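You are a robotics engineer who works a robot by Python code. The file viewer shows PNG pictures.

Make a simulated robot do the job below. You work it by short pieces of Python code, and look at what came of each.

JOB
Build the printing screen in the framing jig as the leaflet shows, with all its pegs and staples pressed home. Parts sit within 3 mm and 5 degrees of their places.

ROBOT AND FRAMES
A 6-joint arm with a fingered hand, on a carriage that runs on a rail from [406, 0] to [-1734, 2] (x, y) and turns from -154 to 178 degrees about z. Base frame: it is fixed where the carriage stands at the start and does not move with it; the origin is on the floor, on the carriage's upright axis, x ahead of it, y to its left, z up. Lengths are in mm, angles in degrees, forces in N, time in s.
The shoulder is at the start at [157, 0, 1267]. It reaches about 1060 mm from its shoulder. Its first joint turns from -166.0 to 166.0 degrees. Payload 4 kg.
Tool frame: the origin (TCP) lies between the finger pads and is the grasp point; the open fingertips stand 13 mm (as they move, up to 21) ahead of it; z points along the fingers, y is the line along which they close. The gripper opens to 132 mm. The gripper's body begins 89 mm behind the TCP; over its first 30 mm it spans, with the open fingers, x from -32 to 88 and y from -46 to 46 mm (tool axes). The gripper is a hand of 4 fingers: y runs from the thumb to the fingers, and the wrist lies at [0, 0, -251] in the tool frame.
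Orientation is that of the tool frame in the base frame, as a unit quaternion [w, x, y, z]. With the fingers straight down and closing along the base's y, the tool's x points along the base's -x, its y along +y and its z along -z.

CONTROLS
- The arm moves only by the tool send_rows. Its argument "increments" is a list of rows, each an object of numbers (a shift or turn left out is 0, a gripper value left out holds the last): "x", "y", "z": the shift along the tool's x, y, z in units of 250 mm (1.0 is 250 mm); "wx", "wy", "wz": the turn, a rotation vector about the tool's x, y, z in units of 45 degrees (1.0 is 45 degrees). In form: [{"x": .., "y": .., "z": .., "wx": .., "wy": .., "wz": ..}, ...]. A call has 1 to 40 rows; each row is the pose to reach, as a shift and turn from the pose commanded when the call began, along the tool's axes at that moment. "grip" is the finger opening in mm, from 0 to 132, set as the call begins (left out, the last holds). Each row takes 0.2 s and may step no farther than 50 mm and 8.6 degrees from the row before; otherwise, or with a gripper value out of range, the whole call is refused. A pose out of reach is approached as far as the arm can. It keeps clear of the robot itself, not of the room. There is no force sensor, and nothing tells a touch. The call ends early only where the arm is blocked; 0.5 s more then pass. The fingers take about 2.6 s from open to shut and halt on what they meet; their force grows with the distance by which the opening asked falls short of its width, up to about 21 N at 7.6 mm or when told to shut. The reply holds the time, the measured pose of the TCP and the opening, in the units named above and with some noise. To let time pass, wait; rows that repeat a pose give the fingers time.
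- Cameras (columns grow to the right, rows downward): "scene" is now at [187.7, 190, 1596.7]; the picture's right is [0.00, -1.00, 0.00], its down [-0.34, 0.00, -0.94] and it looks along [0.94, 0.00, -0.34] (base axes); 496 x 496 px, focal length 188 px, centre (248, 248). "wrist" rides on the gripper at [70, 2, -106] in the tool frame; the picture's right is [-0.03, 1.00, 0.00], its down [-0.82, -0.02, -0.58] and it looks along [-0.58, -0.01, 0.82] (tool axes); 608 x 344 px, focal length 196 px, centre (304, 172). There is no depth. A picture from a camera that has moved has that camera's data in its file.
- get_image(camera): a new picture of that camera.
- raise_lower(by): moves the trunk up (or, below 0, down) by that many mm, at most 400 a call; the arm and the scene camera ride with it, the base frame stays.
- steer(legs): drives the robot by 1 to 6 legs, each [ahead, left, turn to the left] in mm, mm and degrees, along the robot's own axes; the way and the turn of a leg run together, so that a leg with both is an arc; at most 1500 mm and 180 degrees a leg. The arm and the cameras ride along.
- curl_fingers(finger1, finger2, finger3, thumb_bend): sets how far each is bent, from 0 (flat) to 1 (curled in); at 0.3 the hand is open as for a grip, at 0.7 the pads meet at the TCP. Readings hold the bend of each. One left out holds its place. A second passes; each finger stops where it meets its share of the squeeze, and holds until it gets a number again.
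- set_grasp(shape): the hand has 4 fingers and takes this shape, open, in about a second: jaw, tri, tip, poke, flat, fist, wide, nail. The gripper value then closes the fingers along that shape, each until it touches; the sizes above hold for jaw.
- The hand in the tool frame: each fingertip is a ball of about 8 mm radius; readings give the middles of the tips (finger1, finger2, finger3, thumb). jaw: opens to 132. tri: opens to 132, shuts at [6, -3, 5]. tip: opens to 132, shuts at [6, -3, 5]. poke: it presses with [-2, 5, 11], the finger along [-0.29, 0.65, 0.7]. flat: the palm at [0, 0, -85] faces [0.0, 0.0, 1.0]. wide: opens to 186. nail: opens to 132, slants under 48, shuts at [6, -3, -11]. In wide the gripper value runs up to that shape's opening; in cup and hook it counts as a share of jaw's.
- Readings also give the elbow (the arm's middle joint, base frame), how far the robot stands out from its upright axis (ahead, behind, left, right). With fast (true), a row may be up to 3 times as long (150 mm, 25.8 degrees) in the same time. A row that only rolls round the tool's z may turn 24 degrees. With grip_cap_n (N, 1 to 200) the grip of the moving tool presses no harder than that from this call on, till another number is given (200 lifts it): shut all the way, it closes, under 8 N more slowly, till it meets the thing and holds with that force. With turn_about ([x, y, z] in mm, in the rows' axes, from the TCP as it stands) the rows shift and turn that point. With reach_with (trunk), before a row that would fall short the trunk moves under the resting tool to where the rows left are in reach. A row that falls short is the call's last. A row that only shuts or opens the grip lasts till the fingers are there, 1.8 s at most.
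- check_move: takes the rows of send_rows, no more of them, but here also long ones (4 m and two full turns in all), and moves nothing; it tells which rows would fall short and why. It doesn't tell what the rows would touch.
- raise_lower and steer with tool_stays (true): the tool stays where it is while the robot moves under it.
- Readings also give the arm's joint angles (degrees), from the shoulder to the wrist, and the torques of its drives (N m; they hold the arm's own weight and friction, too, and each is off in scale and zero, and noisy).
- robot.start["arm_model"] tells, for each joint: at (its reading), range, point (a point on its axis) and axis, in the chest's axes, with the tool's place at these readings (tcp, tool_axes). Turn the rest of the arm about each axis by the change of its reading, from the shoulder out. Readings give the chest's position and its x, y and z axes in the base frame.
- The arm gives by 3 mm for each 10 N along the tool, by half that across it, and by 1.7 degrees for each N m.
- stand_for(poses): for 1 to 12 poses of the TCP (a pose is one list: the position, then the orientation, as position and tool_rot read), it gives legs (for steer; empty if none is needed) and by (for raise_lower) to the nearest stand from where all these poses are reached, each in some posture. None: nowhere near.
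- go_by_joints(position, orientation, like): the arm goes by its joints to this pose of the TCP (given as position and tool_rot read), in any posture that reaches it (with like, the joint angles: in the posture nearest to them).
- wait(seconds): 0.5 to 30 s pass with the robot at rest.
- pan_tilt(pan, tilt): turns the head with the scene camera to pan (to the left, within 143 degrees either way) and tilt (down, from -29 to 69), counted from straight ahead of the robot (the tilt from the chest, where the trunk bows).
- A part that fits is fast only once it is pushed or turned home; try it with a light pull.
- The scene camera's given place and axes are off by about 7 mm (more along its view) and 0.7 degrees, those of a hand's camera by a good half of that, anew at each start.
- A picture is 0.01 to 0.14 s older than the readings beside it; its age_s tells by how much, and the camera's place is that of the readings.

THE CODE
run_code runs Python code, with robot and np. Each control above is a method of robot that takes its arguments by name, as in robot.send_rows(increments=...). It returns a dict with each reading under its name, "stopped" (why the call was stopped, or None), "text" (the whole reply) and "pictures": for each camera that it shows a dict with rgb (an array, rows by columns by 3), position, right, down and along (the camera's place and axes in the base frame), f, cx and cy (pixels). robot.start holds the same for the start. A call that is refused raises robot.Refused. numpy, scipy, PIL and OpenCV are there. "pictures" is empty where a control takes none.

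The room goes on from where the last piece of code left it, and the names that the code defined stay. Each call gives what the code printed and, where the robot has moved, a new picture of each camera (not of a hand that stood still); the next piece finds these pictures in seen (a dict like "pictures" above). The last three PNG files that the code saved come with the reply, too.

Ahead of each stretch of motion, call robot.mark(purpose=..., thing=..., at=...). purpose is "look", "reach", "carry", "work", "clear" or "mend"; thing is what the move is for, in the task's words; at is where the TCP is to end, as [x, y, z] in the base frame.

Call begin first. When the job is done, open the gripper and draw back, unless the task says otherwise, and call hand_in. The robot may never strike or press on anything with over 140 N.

Request:
begin()

```text
The code runs in /workdir/runs/start0.
clock: 0.0
position: [245.3, 562.0, 1056.9]
tool_rot: [0.0, 0.0, 1.0, 0.0]
gripper_width: 131.9
shape: jaw
bend: [0.3, 0.3, 0.3, 0.3]
fingertips: [[18.4, 73.0, 4.7], [-17.5, 73.9, 4.6], [-18.5, -73.9, 5.3], [17.9, -73.6, 4.5]]
joint angles: [-81.0, 38.9, 0.0, 101.5, 0.0, 39.5, -9.0]
joint torques: [-1.93, -33.67, 0.71, -9.08, -0.26, 0.14, 0.17]
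elbow: [202.8, 296.1, 1571.3]
trunk travel left (down, up): [-581.0, 47.0]
robot x, y, heading: [0.5, 0.5, -0.2]
stands out: [636.0, 1964.0, 644.0, 238.0]
chest position: [156.8, 1.4, 1266.5]
chest axes: [[1.0, 0.0, 0.0], [0.0, 1.0, 0.0], [0.0, 0.0, 1.0]]
head pan, tilt: [0.0, 20.1]
at 0 s; pictures: scene, wrist
```

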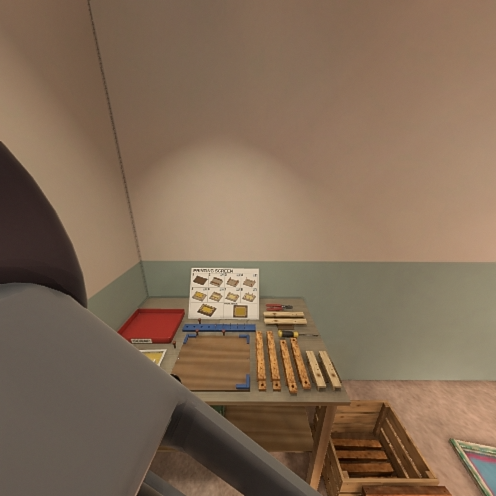

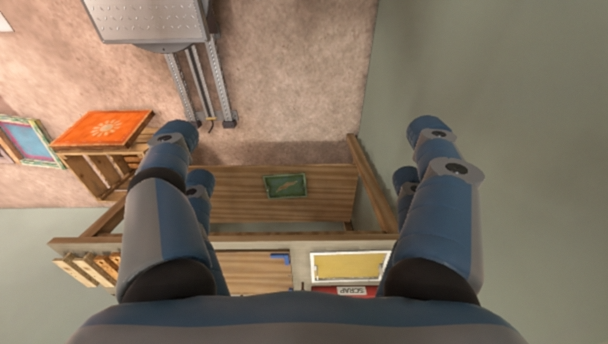

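```python
import numpy as np, cv2, os
from PIL import Image
print(robot.start.keys())
print(robot.start['text'])
print(robot.start['arm_model'])
for k,v in robot.start['pictures'].items():
    print(k,{a:b for a,b in v.items() if a!='rgb'})
def crop(p,x0,y0,x1,y1,s,name):
    im=p['rgb'][y0:y1,x0:x1]
    im=cv2.resize(im,None,fx=s,fy=s,interpolation=cv2.INTER_CUBIC)
    Image.fromarray(im).save(name)
p=robot.start['pictures']['scene']
crop(p,110,250,370,420,5,'a.png')
print(os.listdir('.'))
```

```text
dict_keys(['stopped', 'text', 'clock', 'position', 'tool_rot', 'gripper_width', 'shape', 'bend', 'fingertips', 'joint angles', 'joint torques', 'elbow', 'trunk travel left (down, up)', 'robot x, y, heading', 'stands out', 'chest position', 'chest axes', 'head pan, tilt', 'pictures', 'arm_model'])
clock: 0.0
position: [245.3, 562.0, 1056.9]
tool_rot: [0.0, 0.0, 1.0, 0.0]
gripper_width: 131.9
shape: jaw
bend: [0.3, 0.3, 0.3, 0.3]
fingertips: [[18.4, 73.0, 4.7], [-17.5, 73.9, 4.6], [-18.5, -73.9, 5.3], [17.9, -73.6, 4.5]]
joint angles: [-81.0, 38.9, 0.0, 101.5, 0.0, 39.5, -9.0]
joint torques: [-1.93, -33.67, 0.71, -9.08, -0.26, 0.14, 0.17]
elbow: [202.8, 296.1, 1571.3]
trunk travel left (down, up): [-581.0, 47.0]
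robot x, y, heading: [0.5, 0.5, -0.2]
stands out: [636.0, 1964.0, 644.0, 238.0]
chest position: [156.8, 1.4, 1266.5]
chest axes: [[1.0, 0.0, 0.0], [0.0, 1.0, 0.0], [0.0, 0.0, 1.0]]
head pan, tilt: [0.0, 20.1]
{'at': [-81.02, 38.94, 0.0, 101.53, -0.01, 39.53, -8.98], 'range': [[-164.0, 164.0], [-84.0, 118.0], [0.0, 0.0], [2.0, 147.0], [-164.0, 164.0], [-115.0, 115.0], [-172.0, 172.0]], 'point': [[0.0, 0.0, -162.5], [0.0, 0.0, 0.0], [12.5, 79.0, 98.9], [46.4, 294.0, 304.6], [63.2, 400.1, 237.3], [88.6, 560.9, 40.2], [88.6, 560.9, -29.8]], 'axis': [[0.0, 0.0, -1.0], [-0.9878, 0.156, 0.0], [0.0, 0.0, 0.0], [-0.9878, 0.156, 0.0], [0.0993, 0.6288, -0.7712], [-0.9878, 0.1559, -0.0001], [0.0001, 0.0001, -1.0]], 'slides': [False, False, False, False, False, False, False], 'tcp': [88.6, 560.9, -211.2], 'tool_axes': [[-1.0, -0.0001, -0.0001], [-0.0001, 1.0, 0.0001], [0.0001, 0.0001, -1.0]]}
scene {'position': array([ 187.7,  190. , 1596.7]), 'right': array([ 0., -1.,  0.]), 'down': array([-0.3429,  0.    , -0.9394]), 'along': array([ 0.9394,  0.    , -0.3429]), 'f': 187.9, 'cx': 248.0, 'cy': 248.0, 'age_s': 0.024}
wrist {'position': array([ 175.7,  562.4, 1162.9]), 'right': array([ 2.610e-02,  9.997e-01, -1.000e-04]), 'down': array([ 0.8164, -0.0213,  0.5772]), 'along': array([ 0.5769, -0.0152, -0.8167]), 'f': 196.4, 'cx': 304.0, 'cy': 172.0, 'age_s': 0.041}
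['now.json', '.link', '.new', 'a.png', '.mark', '.shown', 'printed.txt', 'pics']
at 0 s; pictures: a.png
```

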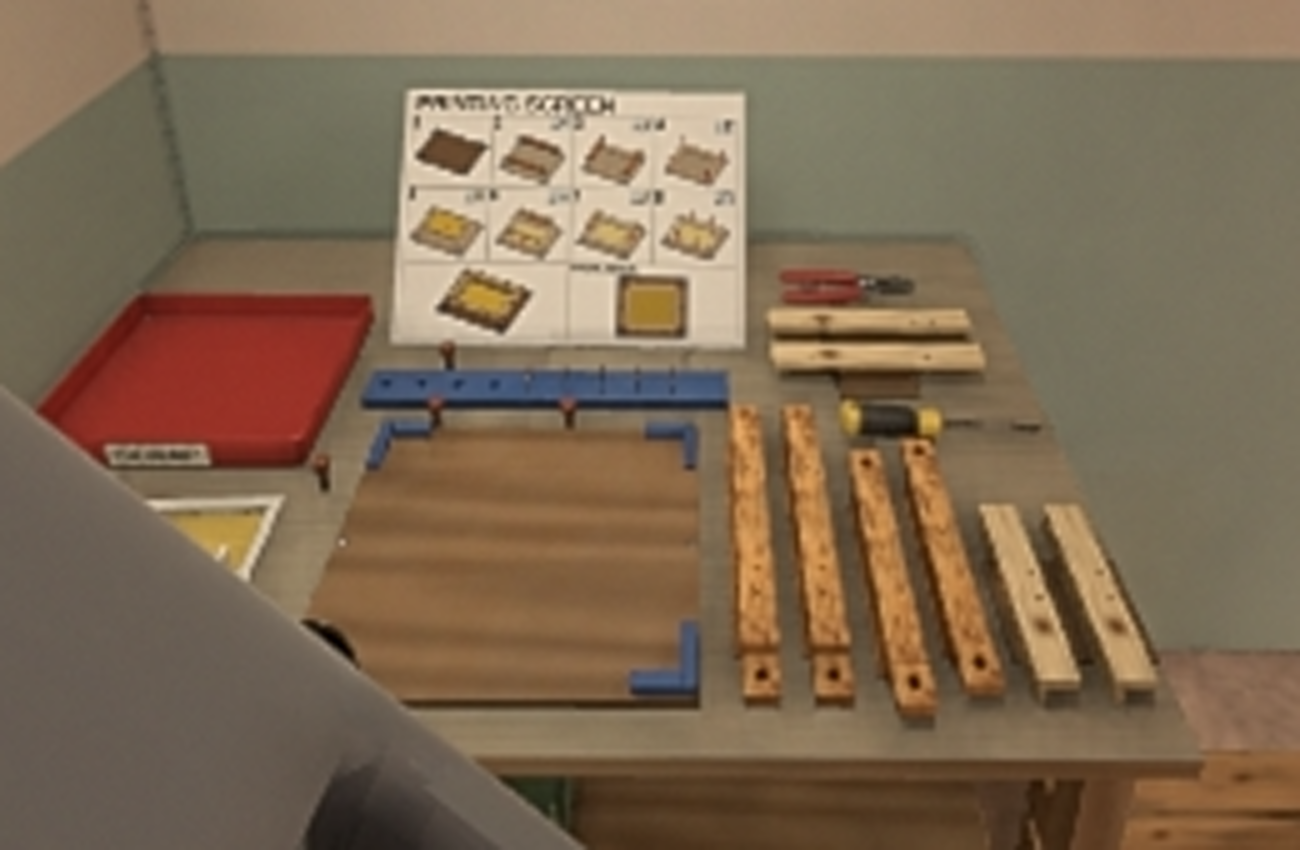

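```python
from scipy.spatial.transform import Rotation as Rot
def ray(p,u,v):
    d=p['along']+p['right']*(u-p['cx'])/p['f']+p['down']*(v-p['cy'])/p['f']
    return np.array(p['position']),d/np.linalg.norm(d)
def tri(obs):
    A=np.zeros((3,3));b=np.zeros(3);rs=[]
    for p,u,v in obs:
        o,d=ray(p,u,v);M=np.eye(3)-np.outer(d,d);A+=M;b+=M@o;rs.append((o,M))
    X=np.linalg.solve(A,b)
    return X.round(1),[round(float(np.linalg.norm(M@(X-o))),1) for o,M in rs]
def onz(p,u,v,z):
    o,d=ray(p,u,v);return o+d*(z-o[2])/d[2]
def proj(p,X):
    X=np.array(X,float)-p['position'];z=X@p['along']
    return np.stack([p['cx']+p['f']*(X@p['right'])/z,p['cy']+p['f']*(X@p['down'])/z],-1)
S0=robot.start['pictures']['scene'];W0=robot.start['pictures']['wrist']
crop(W0,30,200,430,320,4,'b.png')
print(tri([(S0,350,402.4),(W0,48,241)]))
print(os.listdir('pics'))
```

```text
(array([ 648.4, -191.3,  814.1]), [0.9, 0.9])
['001_scene.png', '000_scene.png', '000_wrist.json', '000_scene.json', '001_wrist.json', '001_wrist.png', '000_wrist.png', '001_scene.json']
at 0 s; pictures: b.png
```

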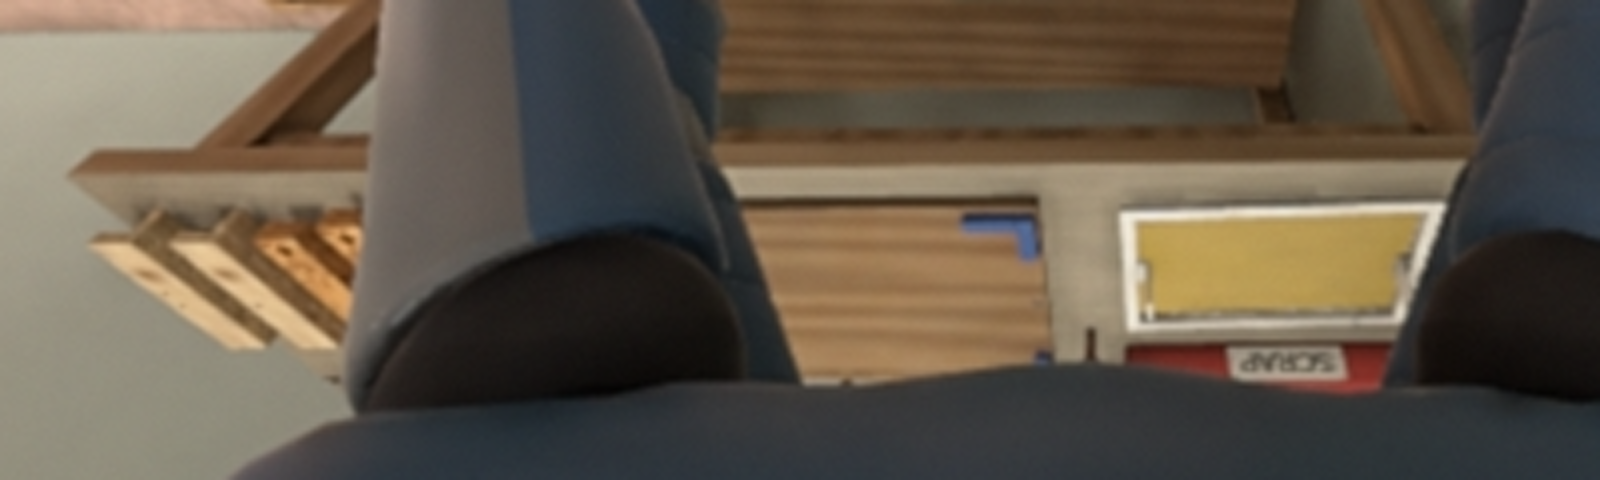

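```python
def A(x,y,z): return onz(S0,110+x/5-0.4,250+y/5-0.4,z).round()
for n,(x,y,z) in dict(leafBL=(390,345,815),leafBR=(745,347,815),jigFR=(700,700,825),jigBR=(697,425,835),jigBL=(385,422,835),rackL=(362,395,835),rackR=(728,395,835),
  bar1f=(762,695,830),bar1b=(745,407,835),bar4f=(985,688,830),bar4b=(918,440,835),s1f=(1058,685,840),s1b=(997,505,840),s2f=(1135,685,840),s2b=(1063,505,840),s3l=(770,315,840),s3r=(968,315,840),s4l=(772,350,840),s4r=(982,350,840),tabBR=(968,238,815),tabBL=(190,235,815),peg1=(325,488,815),peg2=(450,370,815),peg3=(437,428,815),peg4=(570,428,815),scrapFR=(300,462,815),meshBR=(283,497,820)).items():
    print(n,A(x,y,z))
print(tri([(S0,110+283/5,250+497/5),(W0,30+1128/4,200+332/4)]))
```

```text
leafBL [1098.  551.  815.]
leafBR [1095.  127.  815.]
jigFR [688. 184. 825.]
jigBR [955. 185. 835.]
jigBL [959. 512. 835.]
rackL [997. 549. 835.]
rackR [997. 151. 835.]
bar1f [688. 135. 830.]
bar1b [980. 133. 835.]
bar4f [694. -40. 830.]
bar4b [935. -42. 835.]
s1f [689. -95. 840.]
s1b [853. -97. 840.]
s2f [ 689. -154.  840.]
s2b [ 853. -159.  840.]
s3l [1121.   96.  840.]
s3r [1121. -144.  840.]
s4l [1061.   98.  840.]
s4r [1061. -143.  840.]
tabBR [1316. -200.  815.]
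tabBL [1323.  903.  815.]
peg1 [894. 554. 815.]
peg2 [1057.  469.  815.]
peg3 [971. 462. 815.]
peg4 [971. 320. 815.]
scrapFR [926. 591. 815.]
meshBR [879. 589. 820.]
(array([855. , 572.3, 843.5]), [1.5, 1.5])
at 0 s; pictures: none, as the robot has not moved
```

```python
robot.mark(purpose="reach",thing="stand at the bench with the framing jig",at=[218,600,907])
r=robot.steer(legs=[[340,0,0],[0,0,35]]);print(r['text'])
r=robot.raise_lower(by=-150);print(r['text'])
r=robot.pan_tilt(pan=-28,tilt=48);print(r['text'])
S1=robot.get_image(camera='scene')['pictures']['scene']
crop(S1,60,100,440,400,4,'a.png')
```

```text
clock: 4.0
position: [222.5, 602.1, 1055.9]
tool_rot: [0.0, -0.296, 0.955, -0.001]
gripper_width: 131.9
shape: jaw
bend: [0.3, 0.3, 0.3, 0.3]
fingertips: [[18.4, 73.0, 4.7], [-17.5, 73.9, 4.6], [-18.5, -73.9, 5.3], [17.9, -73.6, 4.5]]
joint angles: [-81.0, 38.9, 0.0, 101.5, -0.1, 39.5, -8.9]
joint torques: [-1.07, -34.09, 0.51, -9.11, -0.16, 0.0, 0.07]
elbow: [339.5, 359.2, 1570.8]
trunk travel left (down, up): [-581.0, 47.0]
robot x, y, heading: [337.4, 0.3, 34.4]
stands out: [319.0, 1970.0, 1412.0, 277.0]
chest position: [467.4, 88.9, 1267.3]
chest axes: [[0.8243, 0.5662, 0.0], [-0.5662, 0.8243, 0.0], [0.0, 0.0, 1.0]]
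head pan, tilt: [0.0, 20.1]
clock: 5.1
position: [248.6, 620.4, 1018.9]
tool_rot: [0.0, -0.296, 0.955, -0.001]
gripper_width: 131.9
shape: jaw
bend: [0.3, 0.3, 0.3, 0.3]
fingertips: [[18.4, 73.0, 4.7], [-17.5, 73.9, 4.6], [-18.5, -73.9, 5.3], [17.9, -73.6, 4.5]]
joint angles: [-81.4, 38.9, 0.0, 101.7, 0.0, 39.5, -8.6]
joint torques: [-1.58, -33.9, 0.5, -10.1, -0.22, 0.16, 0.1]
elbow: [366.3, 375.6, 1536.8]
out of reach, approached as far as the arm can: row 1 (row 1: the arm would meet the robot's body; short by 113.0 mm and 0.0 degrees)
trunk travel left (down, up): [-544.0, 84.0]
robot x, y, heading: [337.3, 0.3, 34.4]
stands out: [325.0, 1970.0, 1413.0, 277.0]
chest position: [497.0, 109.1, 1230.1]
chest axes: [[0.824, 0.5666, -0.0001], [-0.5666, 0.824, -0.0001], [0.0, 0.0001, 1.0]]
head pan, tilt: [0.0, 20.1]
the hand was carried 32.0 mm aside
clock: 6.1
position: [249.9, 620.9, 1018.5]
tool_rot: [0.0, -0.296, 0.955, -0.001]
gripper_width: 131.9
shape: jaw
bend: [0.3, 0.3, 0.3, 0.3]
fingertips: [[18.4, 73.0, 4.7], [-17.5, 73.9, 4.6], [-18.5, -73.9, 5.3], [17.9, -73.6, 4.5]]
joint angles: [-81.4, 38.9, 0.0, 101.6, 0.0, 39.5, -8.6]
joint torques: [-1.63, -33.7, 0.65, -9.52, -0.21, 0.06, 0.16]
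elbow: [366.3, 375.6, 1536.8]
trunk travel left (down, up): [-544.0, 84.0]
robot x, y, heading: [337.4, 0.3, 34.4]
stands out: [326.0, 1970.0, 1413.0, 277.0]
chest position: [497.1, 109.0, 1230.1]
chest axes: [[0.824, 0.5665, 0.0], [-0.5665, 0.824, 0.0], [0.0, 0.0, 1.0]]
head pan, tilt: [0.0, 20.1]
cut short: leg 1
at 6 s; pictures: scene, wrist, a.png
```

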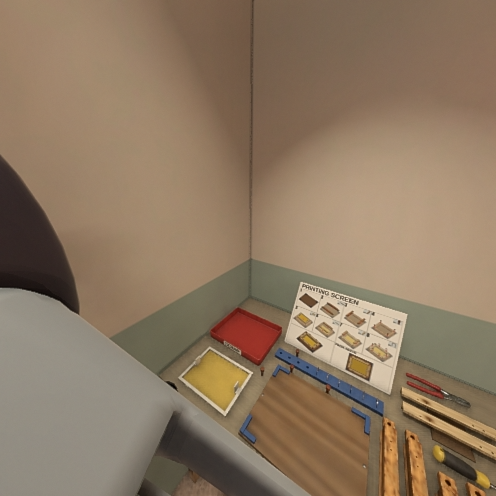

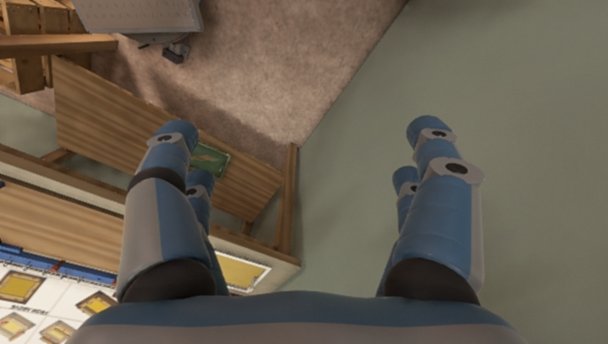

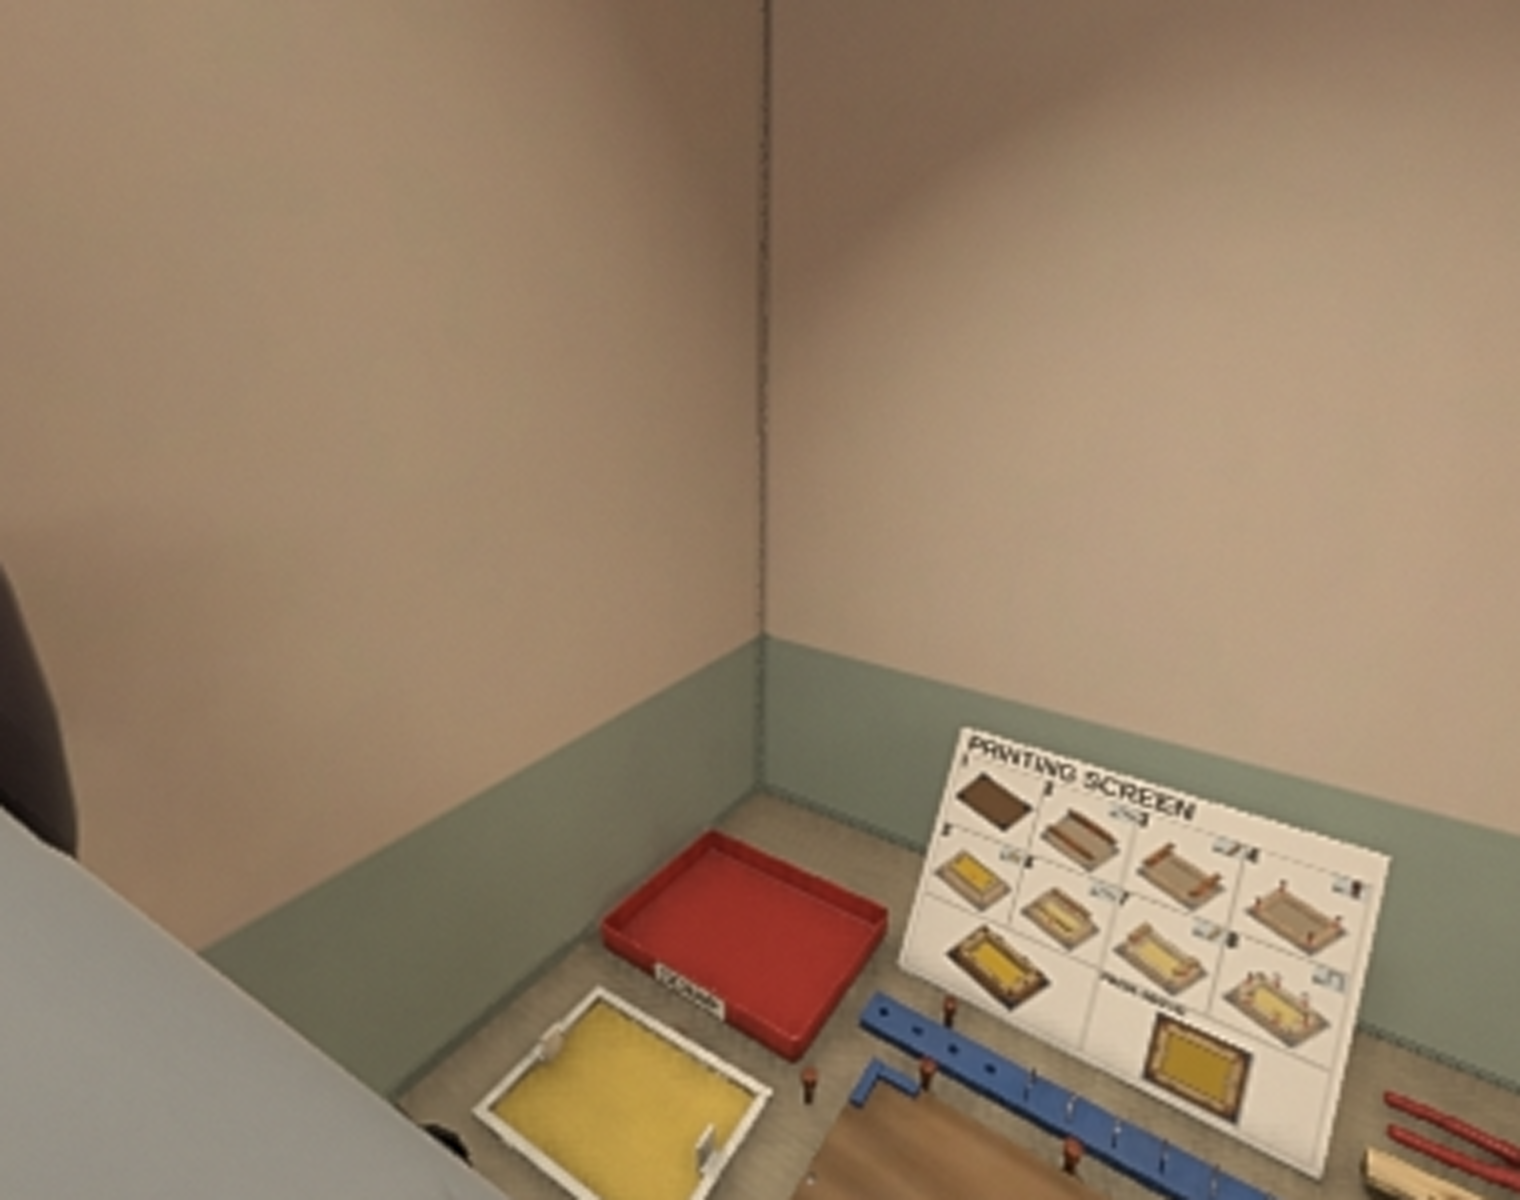

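```python
from scipy.spatial.transform import Slerp
def q2R(q): return Rot.from_quat([q[1],q[2],q[3],q[0]])
def R2q(R):
    q=R.as_quat();return [q[3],q[0],q[1],q[2]]
DOWN=Rot.from_matrix(np.array([[-1,0,0],[0,1,0],[0,0,-1.]]))
def ori(yaw=0,tilt=0,side=0):
    # yaw about base z; tilt>0: fingers lean away from the camera side
    return Rot.from_euler('z',yaw,degrees=True)*Rot.from_euler('y',-tilt,degrees=True)*Rot.from_euler('x',side,degrees=True)*DOWN
def read(n=6):
    rs=[robot.get_image(camera='wrist') for i in range(n)]
    return rs
rs=read(5)
print(rs[0].keys())
for r in rs: print(r.get('position'),r.get('tool_rot'),r['pictures']['wrist']['position'],r['pictures']['wrist']['along'],r.get('clock'))
print(open('now.json').read()[:1500])
```

```text
dict_keys(['stopped', 'text', 'taken', 'pictures'])
None None [ 191.9  581.8 1125.3] [ 0.4841  0.3148 -0.8165] None
None None [ 191.9  581.8 1125.3] [ 0.4841  0.3148 -0.8165] None
None None [ 191.9  581.8 1125.3] [ 0.4841  0.3148 -0.8165] None
None None [ 191.9  581.8 1125.3] [ 0.4841  0.3148 -0.8165] None
None None [ 191.9  581.8 1125.3] [ 0.4841  0.3148 -0.8165] None
{"scene": "pics/006_scene", "wrist": "pics/006_wrist"}
at 6 s; pictures: none, as the robot has not moved
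```

```python
import time
ST={'p':np.array([249.3,620.6,1018.7]),'R':q2R([0,-0.296,0.955,-0.0005]),'last':None}
def rows_for(poses):
    p0,R0=ST['p'],ST['R'];out=[]
    for p,R in poses:
        d=R0.inv().apply(np.array(p)-p0)/250; w=np.degrees((R0.inv()*R).as_rotvec())/45
        out.append(dict(x=float(d[0]),y=float(d[1]),z=float(d[2]),wx=float(w[0]),wy=float(w[1]),wz=float(w[2])))
    return out
def path(wps,v=40,w=7.5,blend=30,vend=None,start=None):
    # wps: list of (p,R[,v]); rounded corners, eased ends; returns poses per row
    p0,R0=start or (ST['p'],ST['R'])
    P=[np.array(p0,float)];Rs=[R0];T=[0.]
    for wp in wps:
        p=np.array(wp[0],float);R=wp[1] if wp[1] is not None else Rs[-1];vv=wp[2] if len(wp)>2 else v
        t=max(np.linalg.norm(p-P[-1])/vv,np.degrees((Rs[-1].inv()*R).magnitude())/w,1e-3)
        P.append(p);Rs.append(R);T.append(T[-1]+t)
    P=np.array(P);T=np.array(T);sl=Slerp(T,Rot.concatenate(Rs))
    h=0.8 if blend else 1e-3
    n=int(np.ceil(T[-1]+2*h-1e-6));out=[]
    for k in range(1,n+1):
        tc=-h+(T[-1]+2*h)*k/n
        ts=np.clip(tc+np.linspace(-h,h,9),0,T[-1])
        p=np.array([np.interp(ts,T,P[:,i]).mean() for i in range(3)])
        out.append((p,sl(ts).mean()))
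    out[-1]=(P[-1],Rs[-1])
    return out
LOG=[]
def send(poses,grip=None,cap=None,quiet=False,**kw):
    r=None
    for i in range(0,len(poses),40):
        ch=poses[i:i+40];a=dict(increments=rows_for(ch),**kw)
        if grip is not None and i==0:a['grip']=grip
        if cap is not None and i==0:a['grip_cap_n']=cap
        r=robot.send_rows(**a)
        ST['p'],ST['R']=np.array(ch[-1][0],float),ch[-1][1];ST['last']=r
        e=np.array(r['position'])-ST['p'];er=np.degrees((q2R(r['tool_rot'])*ST['R'].inv()).as_rotvec())
        LOG.append((ST['p'].copy(),ST['R'],r['position'],r['tool_rot'],r['joint angles'],r['joint torques']))
        if not quiet or r['stopped']:print('t',r['clock'],'cmd',ST['p'].round(1),'err',e.round(1),'rot err',er.round(2),'w',r['gripper_width'],'stopped',r['stopped'])
        if r['stopped'] or 'out of reach' in r['text'] or 'blocked' in r['text']:
            print(r['text']);raise RuntimeError('short')
    return r
def move(wps,grip=None,cap=None,**kw): return send(path(wps,**kw),grip=grip,cap=cap)
def check(wps,**kw):
    ps=path(wps,**kw)
    if len(ps)>40: ps=[ps[int(i)] for i in np.linspace(0,len(ps)-1,40)]
    print(robot.check_move(increments=rows_for(ps))['text'])
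check([([480,690,1040],ori(18)),([700,660,1040],ori(0)),([1080,450,1000],ori(0,23)),([1080,235,1000],ori(0,23))])
```

```text
would fall short: row 2, 3, 4, 5, 6, 7, 8, 9, 10, 11, 12, 13, 14, 15, 16, 17, 18, 19, 20, 21, 22, 23, 24, 25, 26, 27, 28, 29, 30 (row 2: the arm would meet the robot's body; short by 34.0 mm and 2.0 degrees; another posture of the arm reaches the last pose; with reach_with the robot looks for a place from which the rows are in reach)
fingertips at the last pose, as now bent (base frame): [[1066.0, 309.0, 988.0], [1099.0, 309.0, 1002.0], [1099.0, 161.0, 1002.0], [1066.0, 161.0, 988.0]]
at 6 s; pictures: scene, wrist
```

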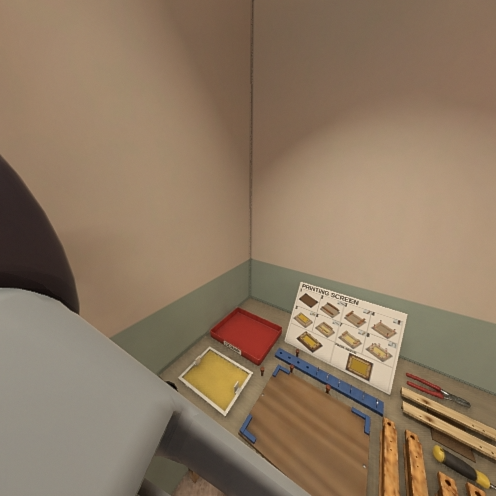

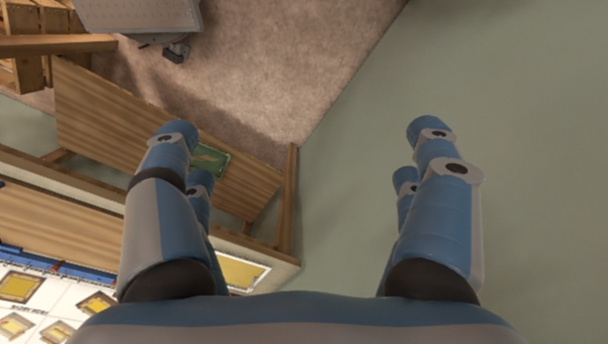

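```python
SH=np.array([497,109.])
def pol(r,a,z): return [SH[0]+r*np.cos(np.radians(a)),SH[1]+r*np.sin(np.radians(a)),z]
for rad,z in [(600,1000),(640,1000),(680,1000),(640,950),(700,950)]:
    print(rad,z)
    check([(pol(rad,113,z),ori(32)),(pol(rad,100,z),ori(24)),(pol(rad,85,z),ori(12)),(pol(rad,70,z),ori(0)),([1080,450,1000],ori(0,23)),([1080,235,1000],ori(0,23))])
```

```text
600 1000
every row is in reach
fingertips at the last pose, as now bent (base frame): [[1066.0, 309.0, 988.0], [1099.0, 309.0, 1002.0], [1099.0, 161.0, 1002.0], [1066.0, 161.0, 988.0]]
640 1000
every row is in reach
fingertips at the last pose, as now bent (base frame): [[1066.0, 309.0, 988.0], [1099.0, 309.0, 1002.0], [1099.0, 161.0, 1002.0], [1066.0, 161.0, 988.0]]
680 1000
every row is in reach
fingertips at the last pose, as now bent (base frame): [[1066.0, 309.0, 988.0], [1099.0, 309.0, 1002.0], [1099.0, 161.0, 1002.0], [1066.0, 161.0, 988.0]]
640 950
every row is in reach
fingertips at the last pose, as now bent (base frame): [[1066.0, 309.0, 988.0], [1099.0, 309.0, 1002.0], [1099.0, 161.0, 1002.0], [1066.0, 161.0, 988.0]]
700 950
every row is in reach
fingertips at the last pose, as now bent (base frame): [[1066.0, 309.0, 988.0], [1099.0, 309.0, 1002.0], [1099.0, 161.0, 1002.0], [1066.0, 161.0, 988.0]]
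at 6 s; pictures: scene, wrist
```

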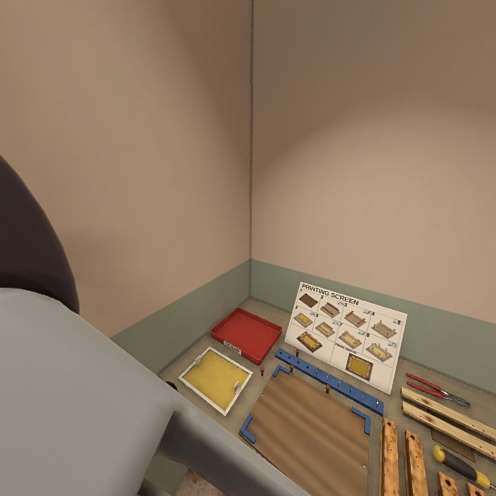

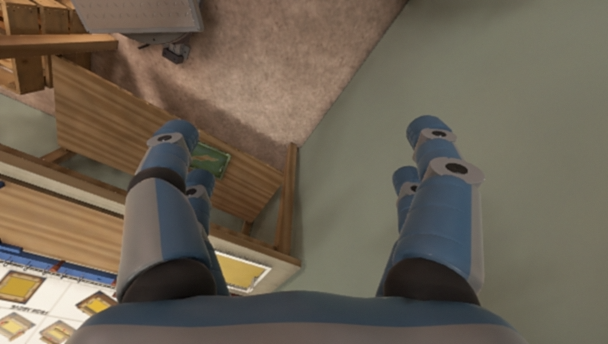

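```python
PICS={}
def snap(name,n=3,scene=False):
    cam='scene' if scene else 'wrist'
    ps=[robot.get_image(camera=cam)['pictures'][cam] for i in range(n)]
    p=dict(ps[-1]);p['rgb']=np.mean([q['rgb'] for q in ps],0).round().astype(np.uint8)
    p['cp']=ST['p'].copy();p['cR']=ST['R']
    if ST['last'] is not None:
        p['mp']=np.array(ST['last']['position']);p['mR']=q2R(ST['last']['tool_rot']);p['tips']=ST['last']['fingertips']
    PICS[name]=p;return p
def show(p,name='a.png',s=3,flip=True,box=None):
    im=p['rgb']
    if box: im=im[box[1]:box[3],box[0]:box[2]]
    im=cv2.resize(im,None,fx=s,fy=s,interpolation=cv2.INTER_CUBIC)
    if flip: im=im[::-1,::-1]
    Image.fromarray(np.ascontiguousarray(im)).save(name)
robot.mark(purpose="look",thing="leaflet",at=[1080,450,1000])
move([(pol(610,113,1000),ori(32)),(pol(615,100,1000),ori(24)),(pol(615,85,1000),ori(12)),([690,690,1000],ori(0))])
p=snap('mesh1');show(p,flip=False)
s=snap('s2',scene=True)
```

```text
t 9.4 cmd [ 690.  690. 1000.] err [ 0.7 -0.3 -1. ] rot err [0.23 0.   0.11] w 131.9 stopped None
at 9 s; pictures: scene, wrist, a.png
```

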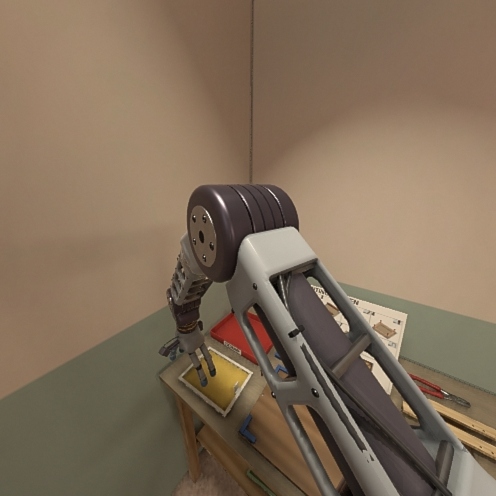

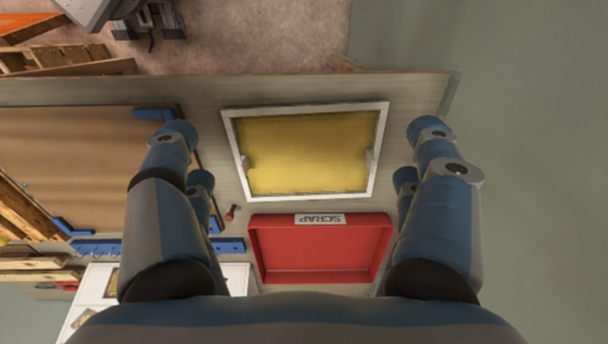

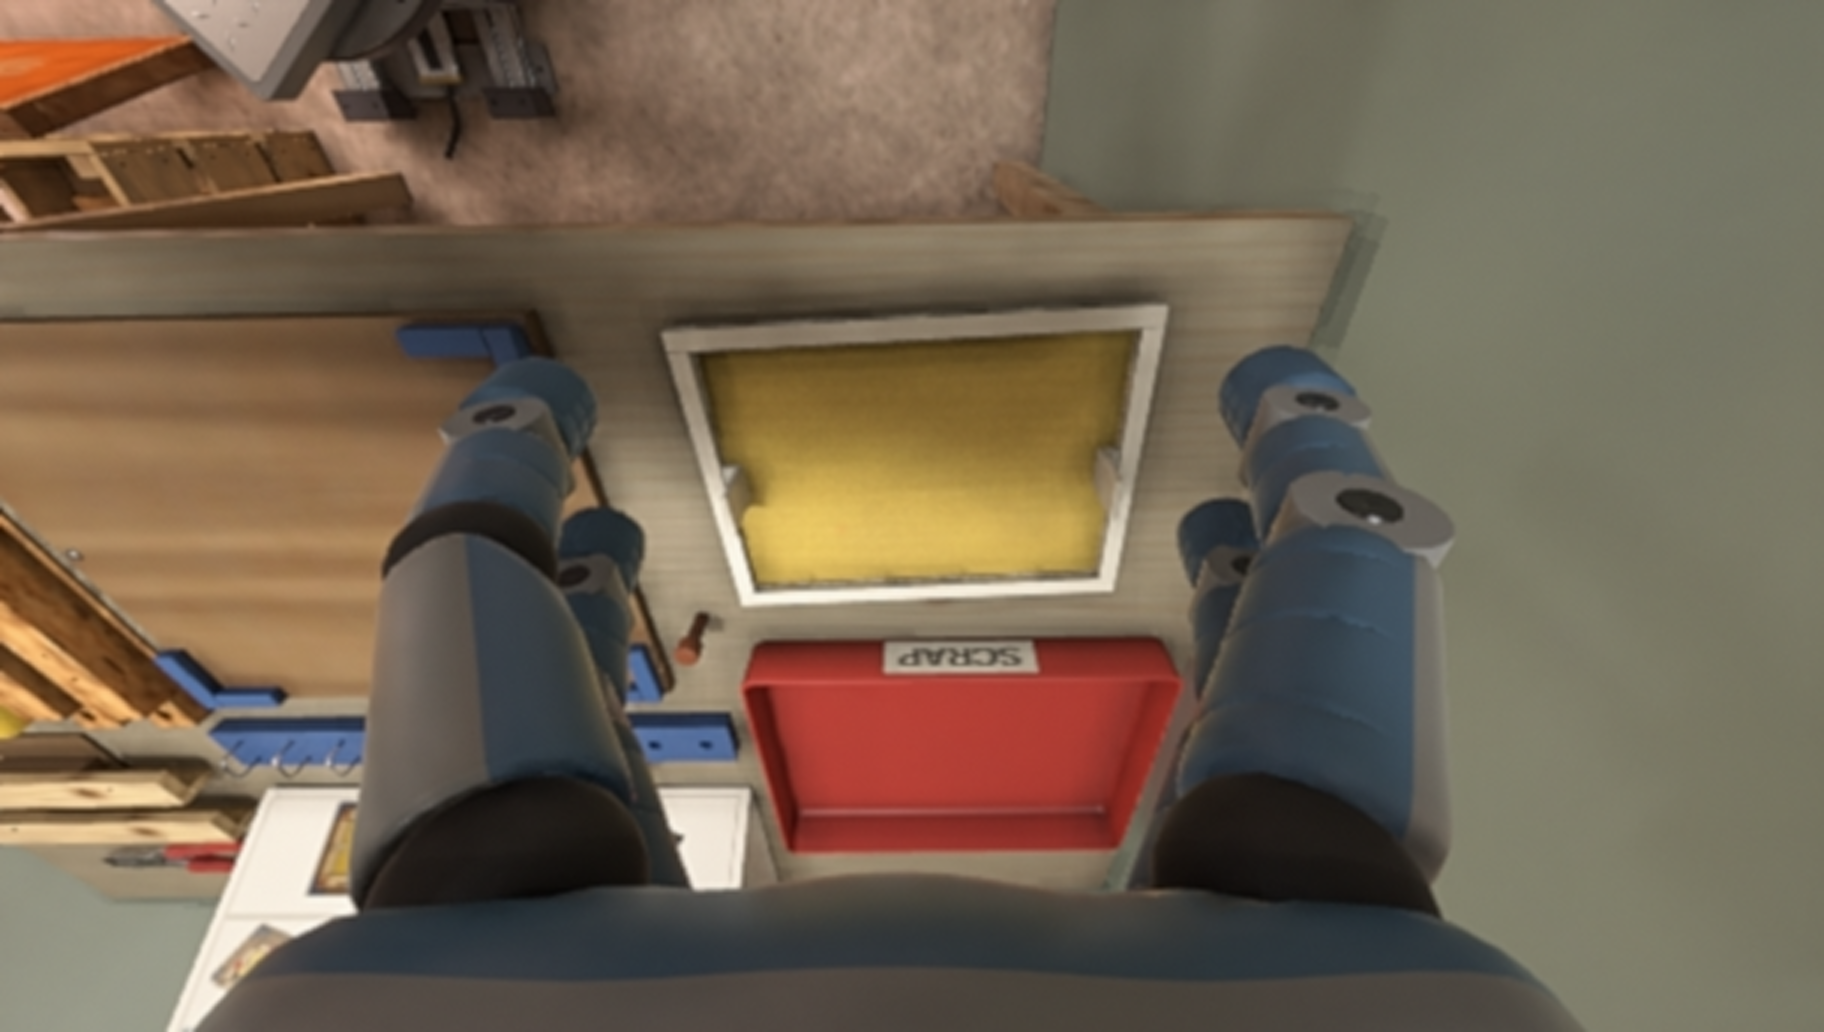

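```python
move([([900,560,1000],ori(0,10))])
p=snap('peg1');show(p,'a.png',flip=True)
move([([1080,450,1000],ori(0,23))])
p=snap('leaf1',5);show(p,'b.png',s=4,box=(130,0,480,310))
```

```text
t 11.5 cmd [ 900.  560. 1000.] err [ 1.5 -0.5 -1.1] rot err [ 0.32 -0.1   0.26] w 131.9 stopped None
t 13.2 cmd [1080.  450. 1000.] err [ 0.3  1.5 -2. ] rot err [-0.02  0.04  0.11] w 131.9 stopped None
at 13 s; pictures: scene, wrist, a.png, b.png
```

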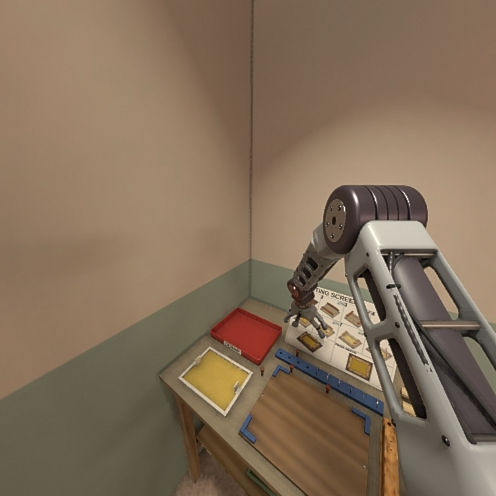

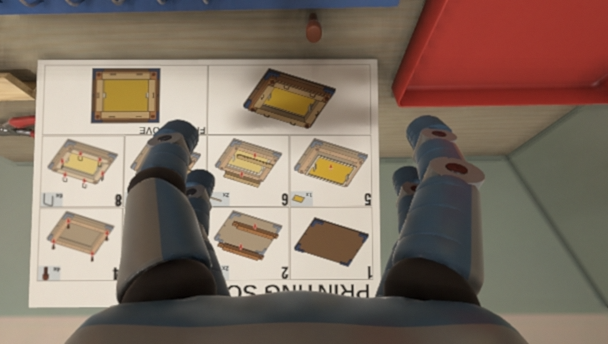

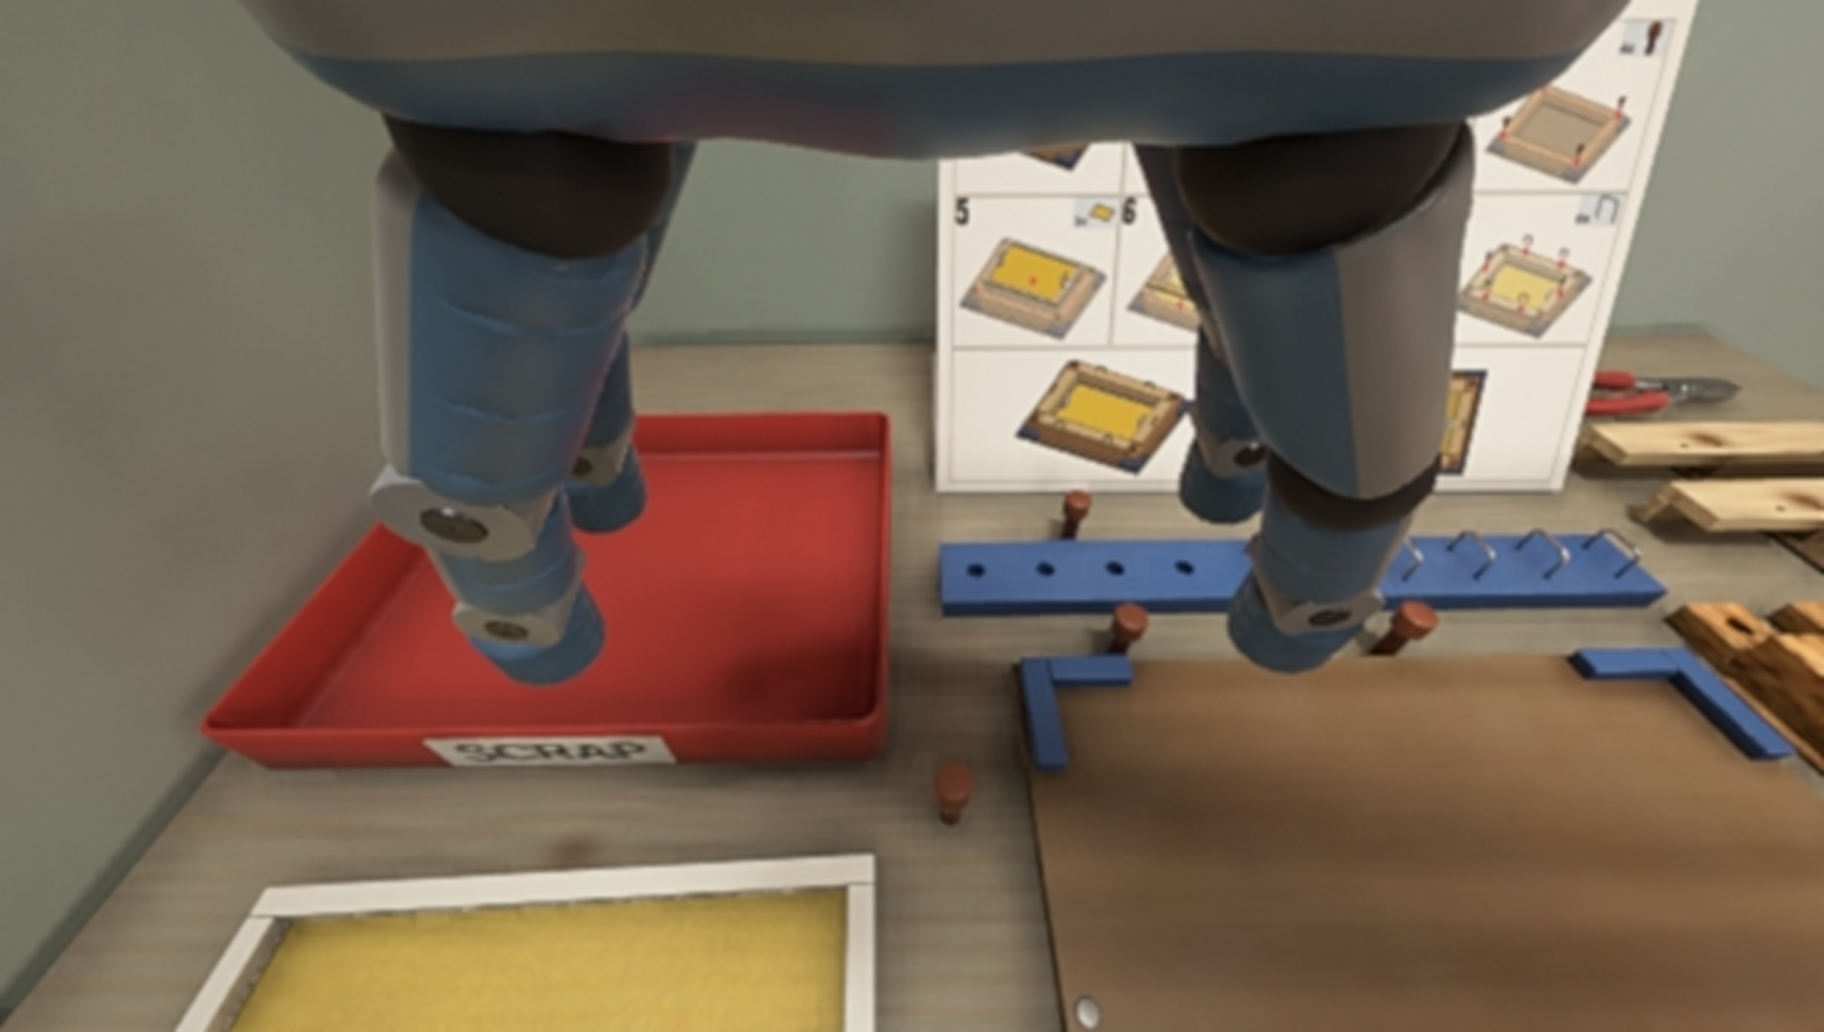

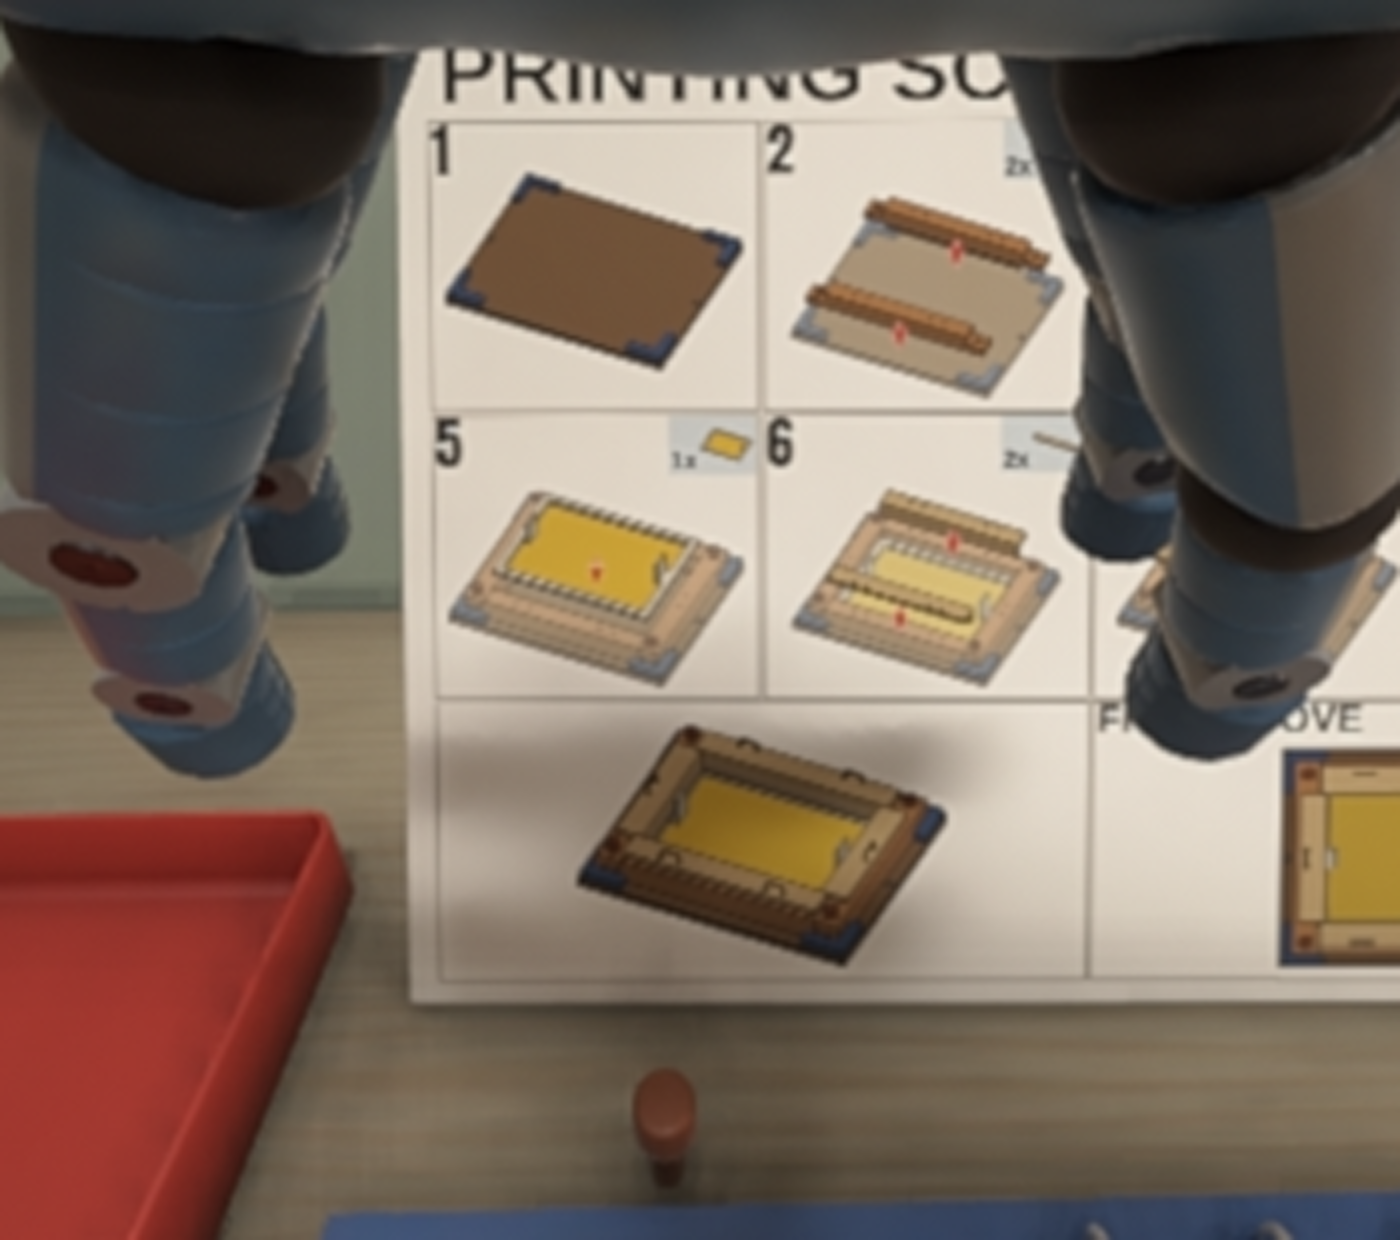

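```python
robot.mark(purpose="look",thing="leaflet",at=[1105,240,985])
move([([1105,240,985],ori(0,23))])
p=snap('leaf2',6);show(p,'b.png',s=5,box=(170,20,440,310));show(p,'a.png')
```

```text
t 15.0 cmd [1105.  240.  985.] err [ 0.4  1.4 -0.2] rot err [0.07 0.04 0.25] w 131.9 stopped None
at 15 s; pictures: scene, wrist, b.png, a.png
```

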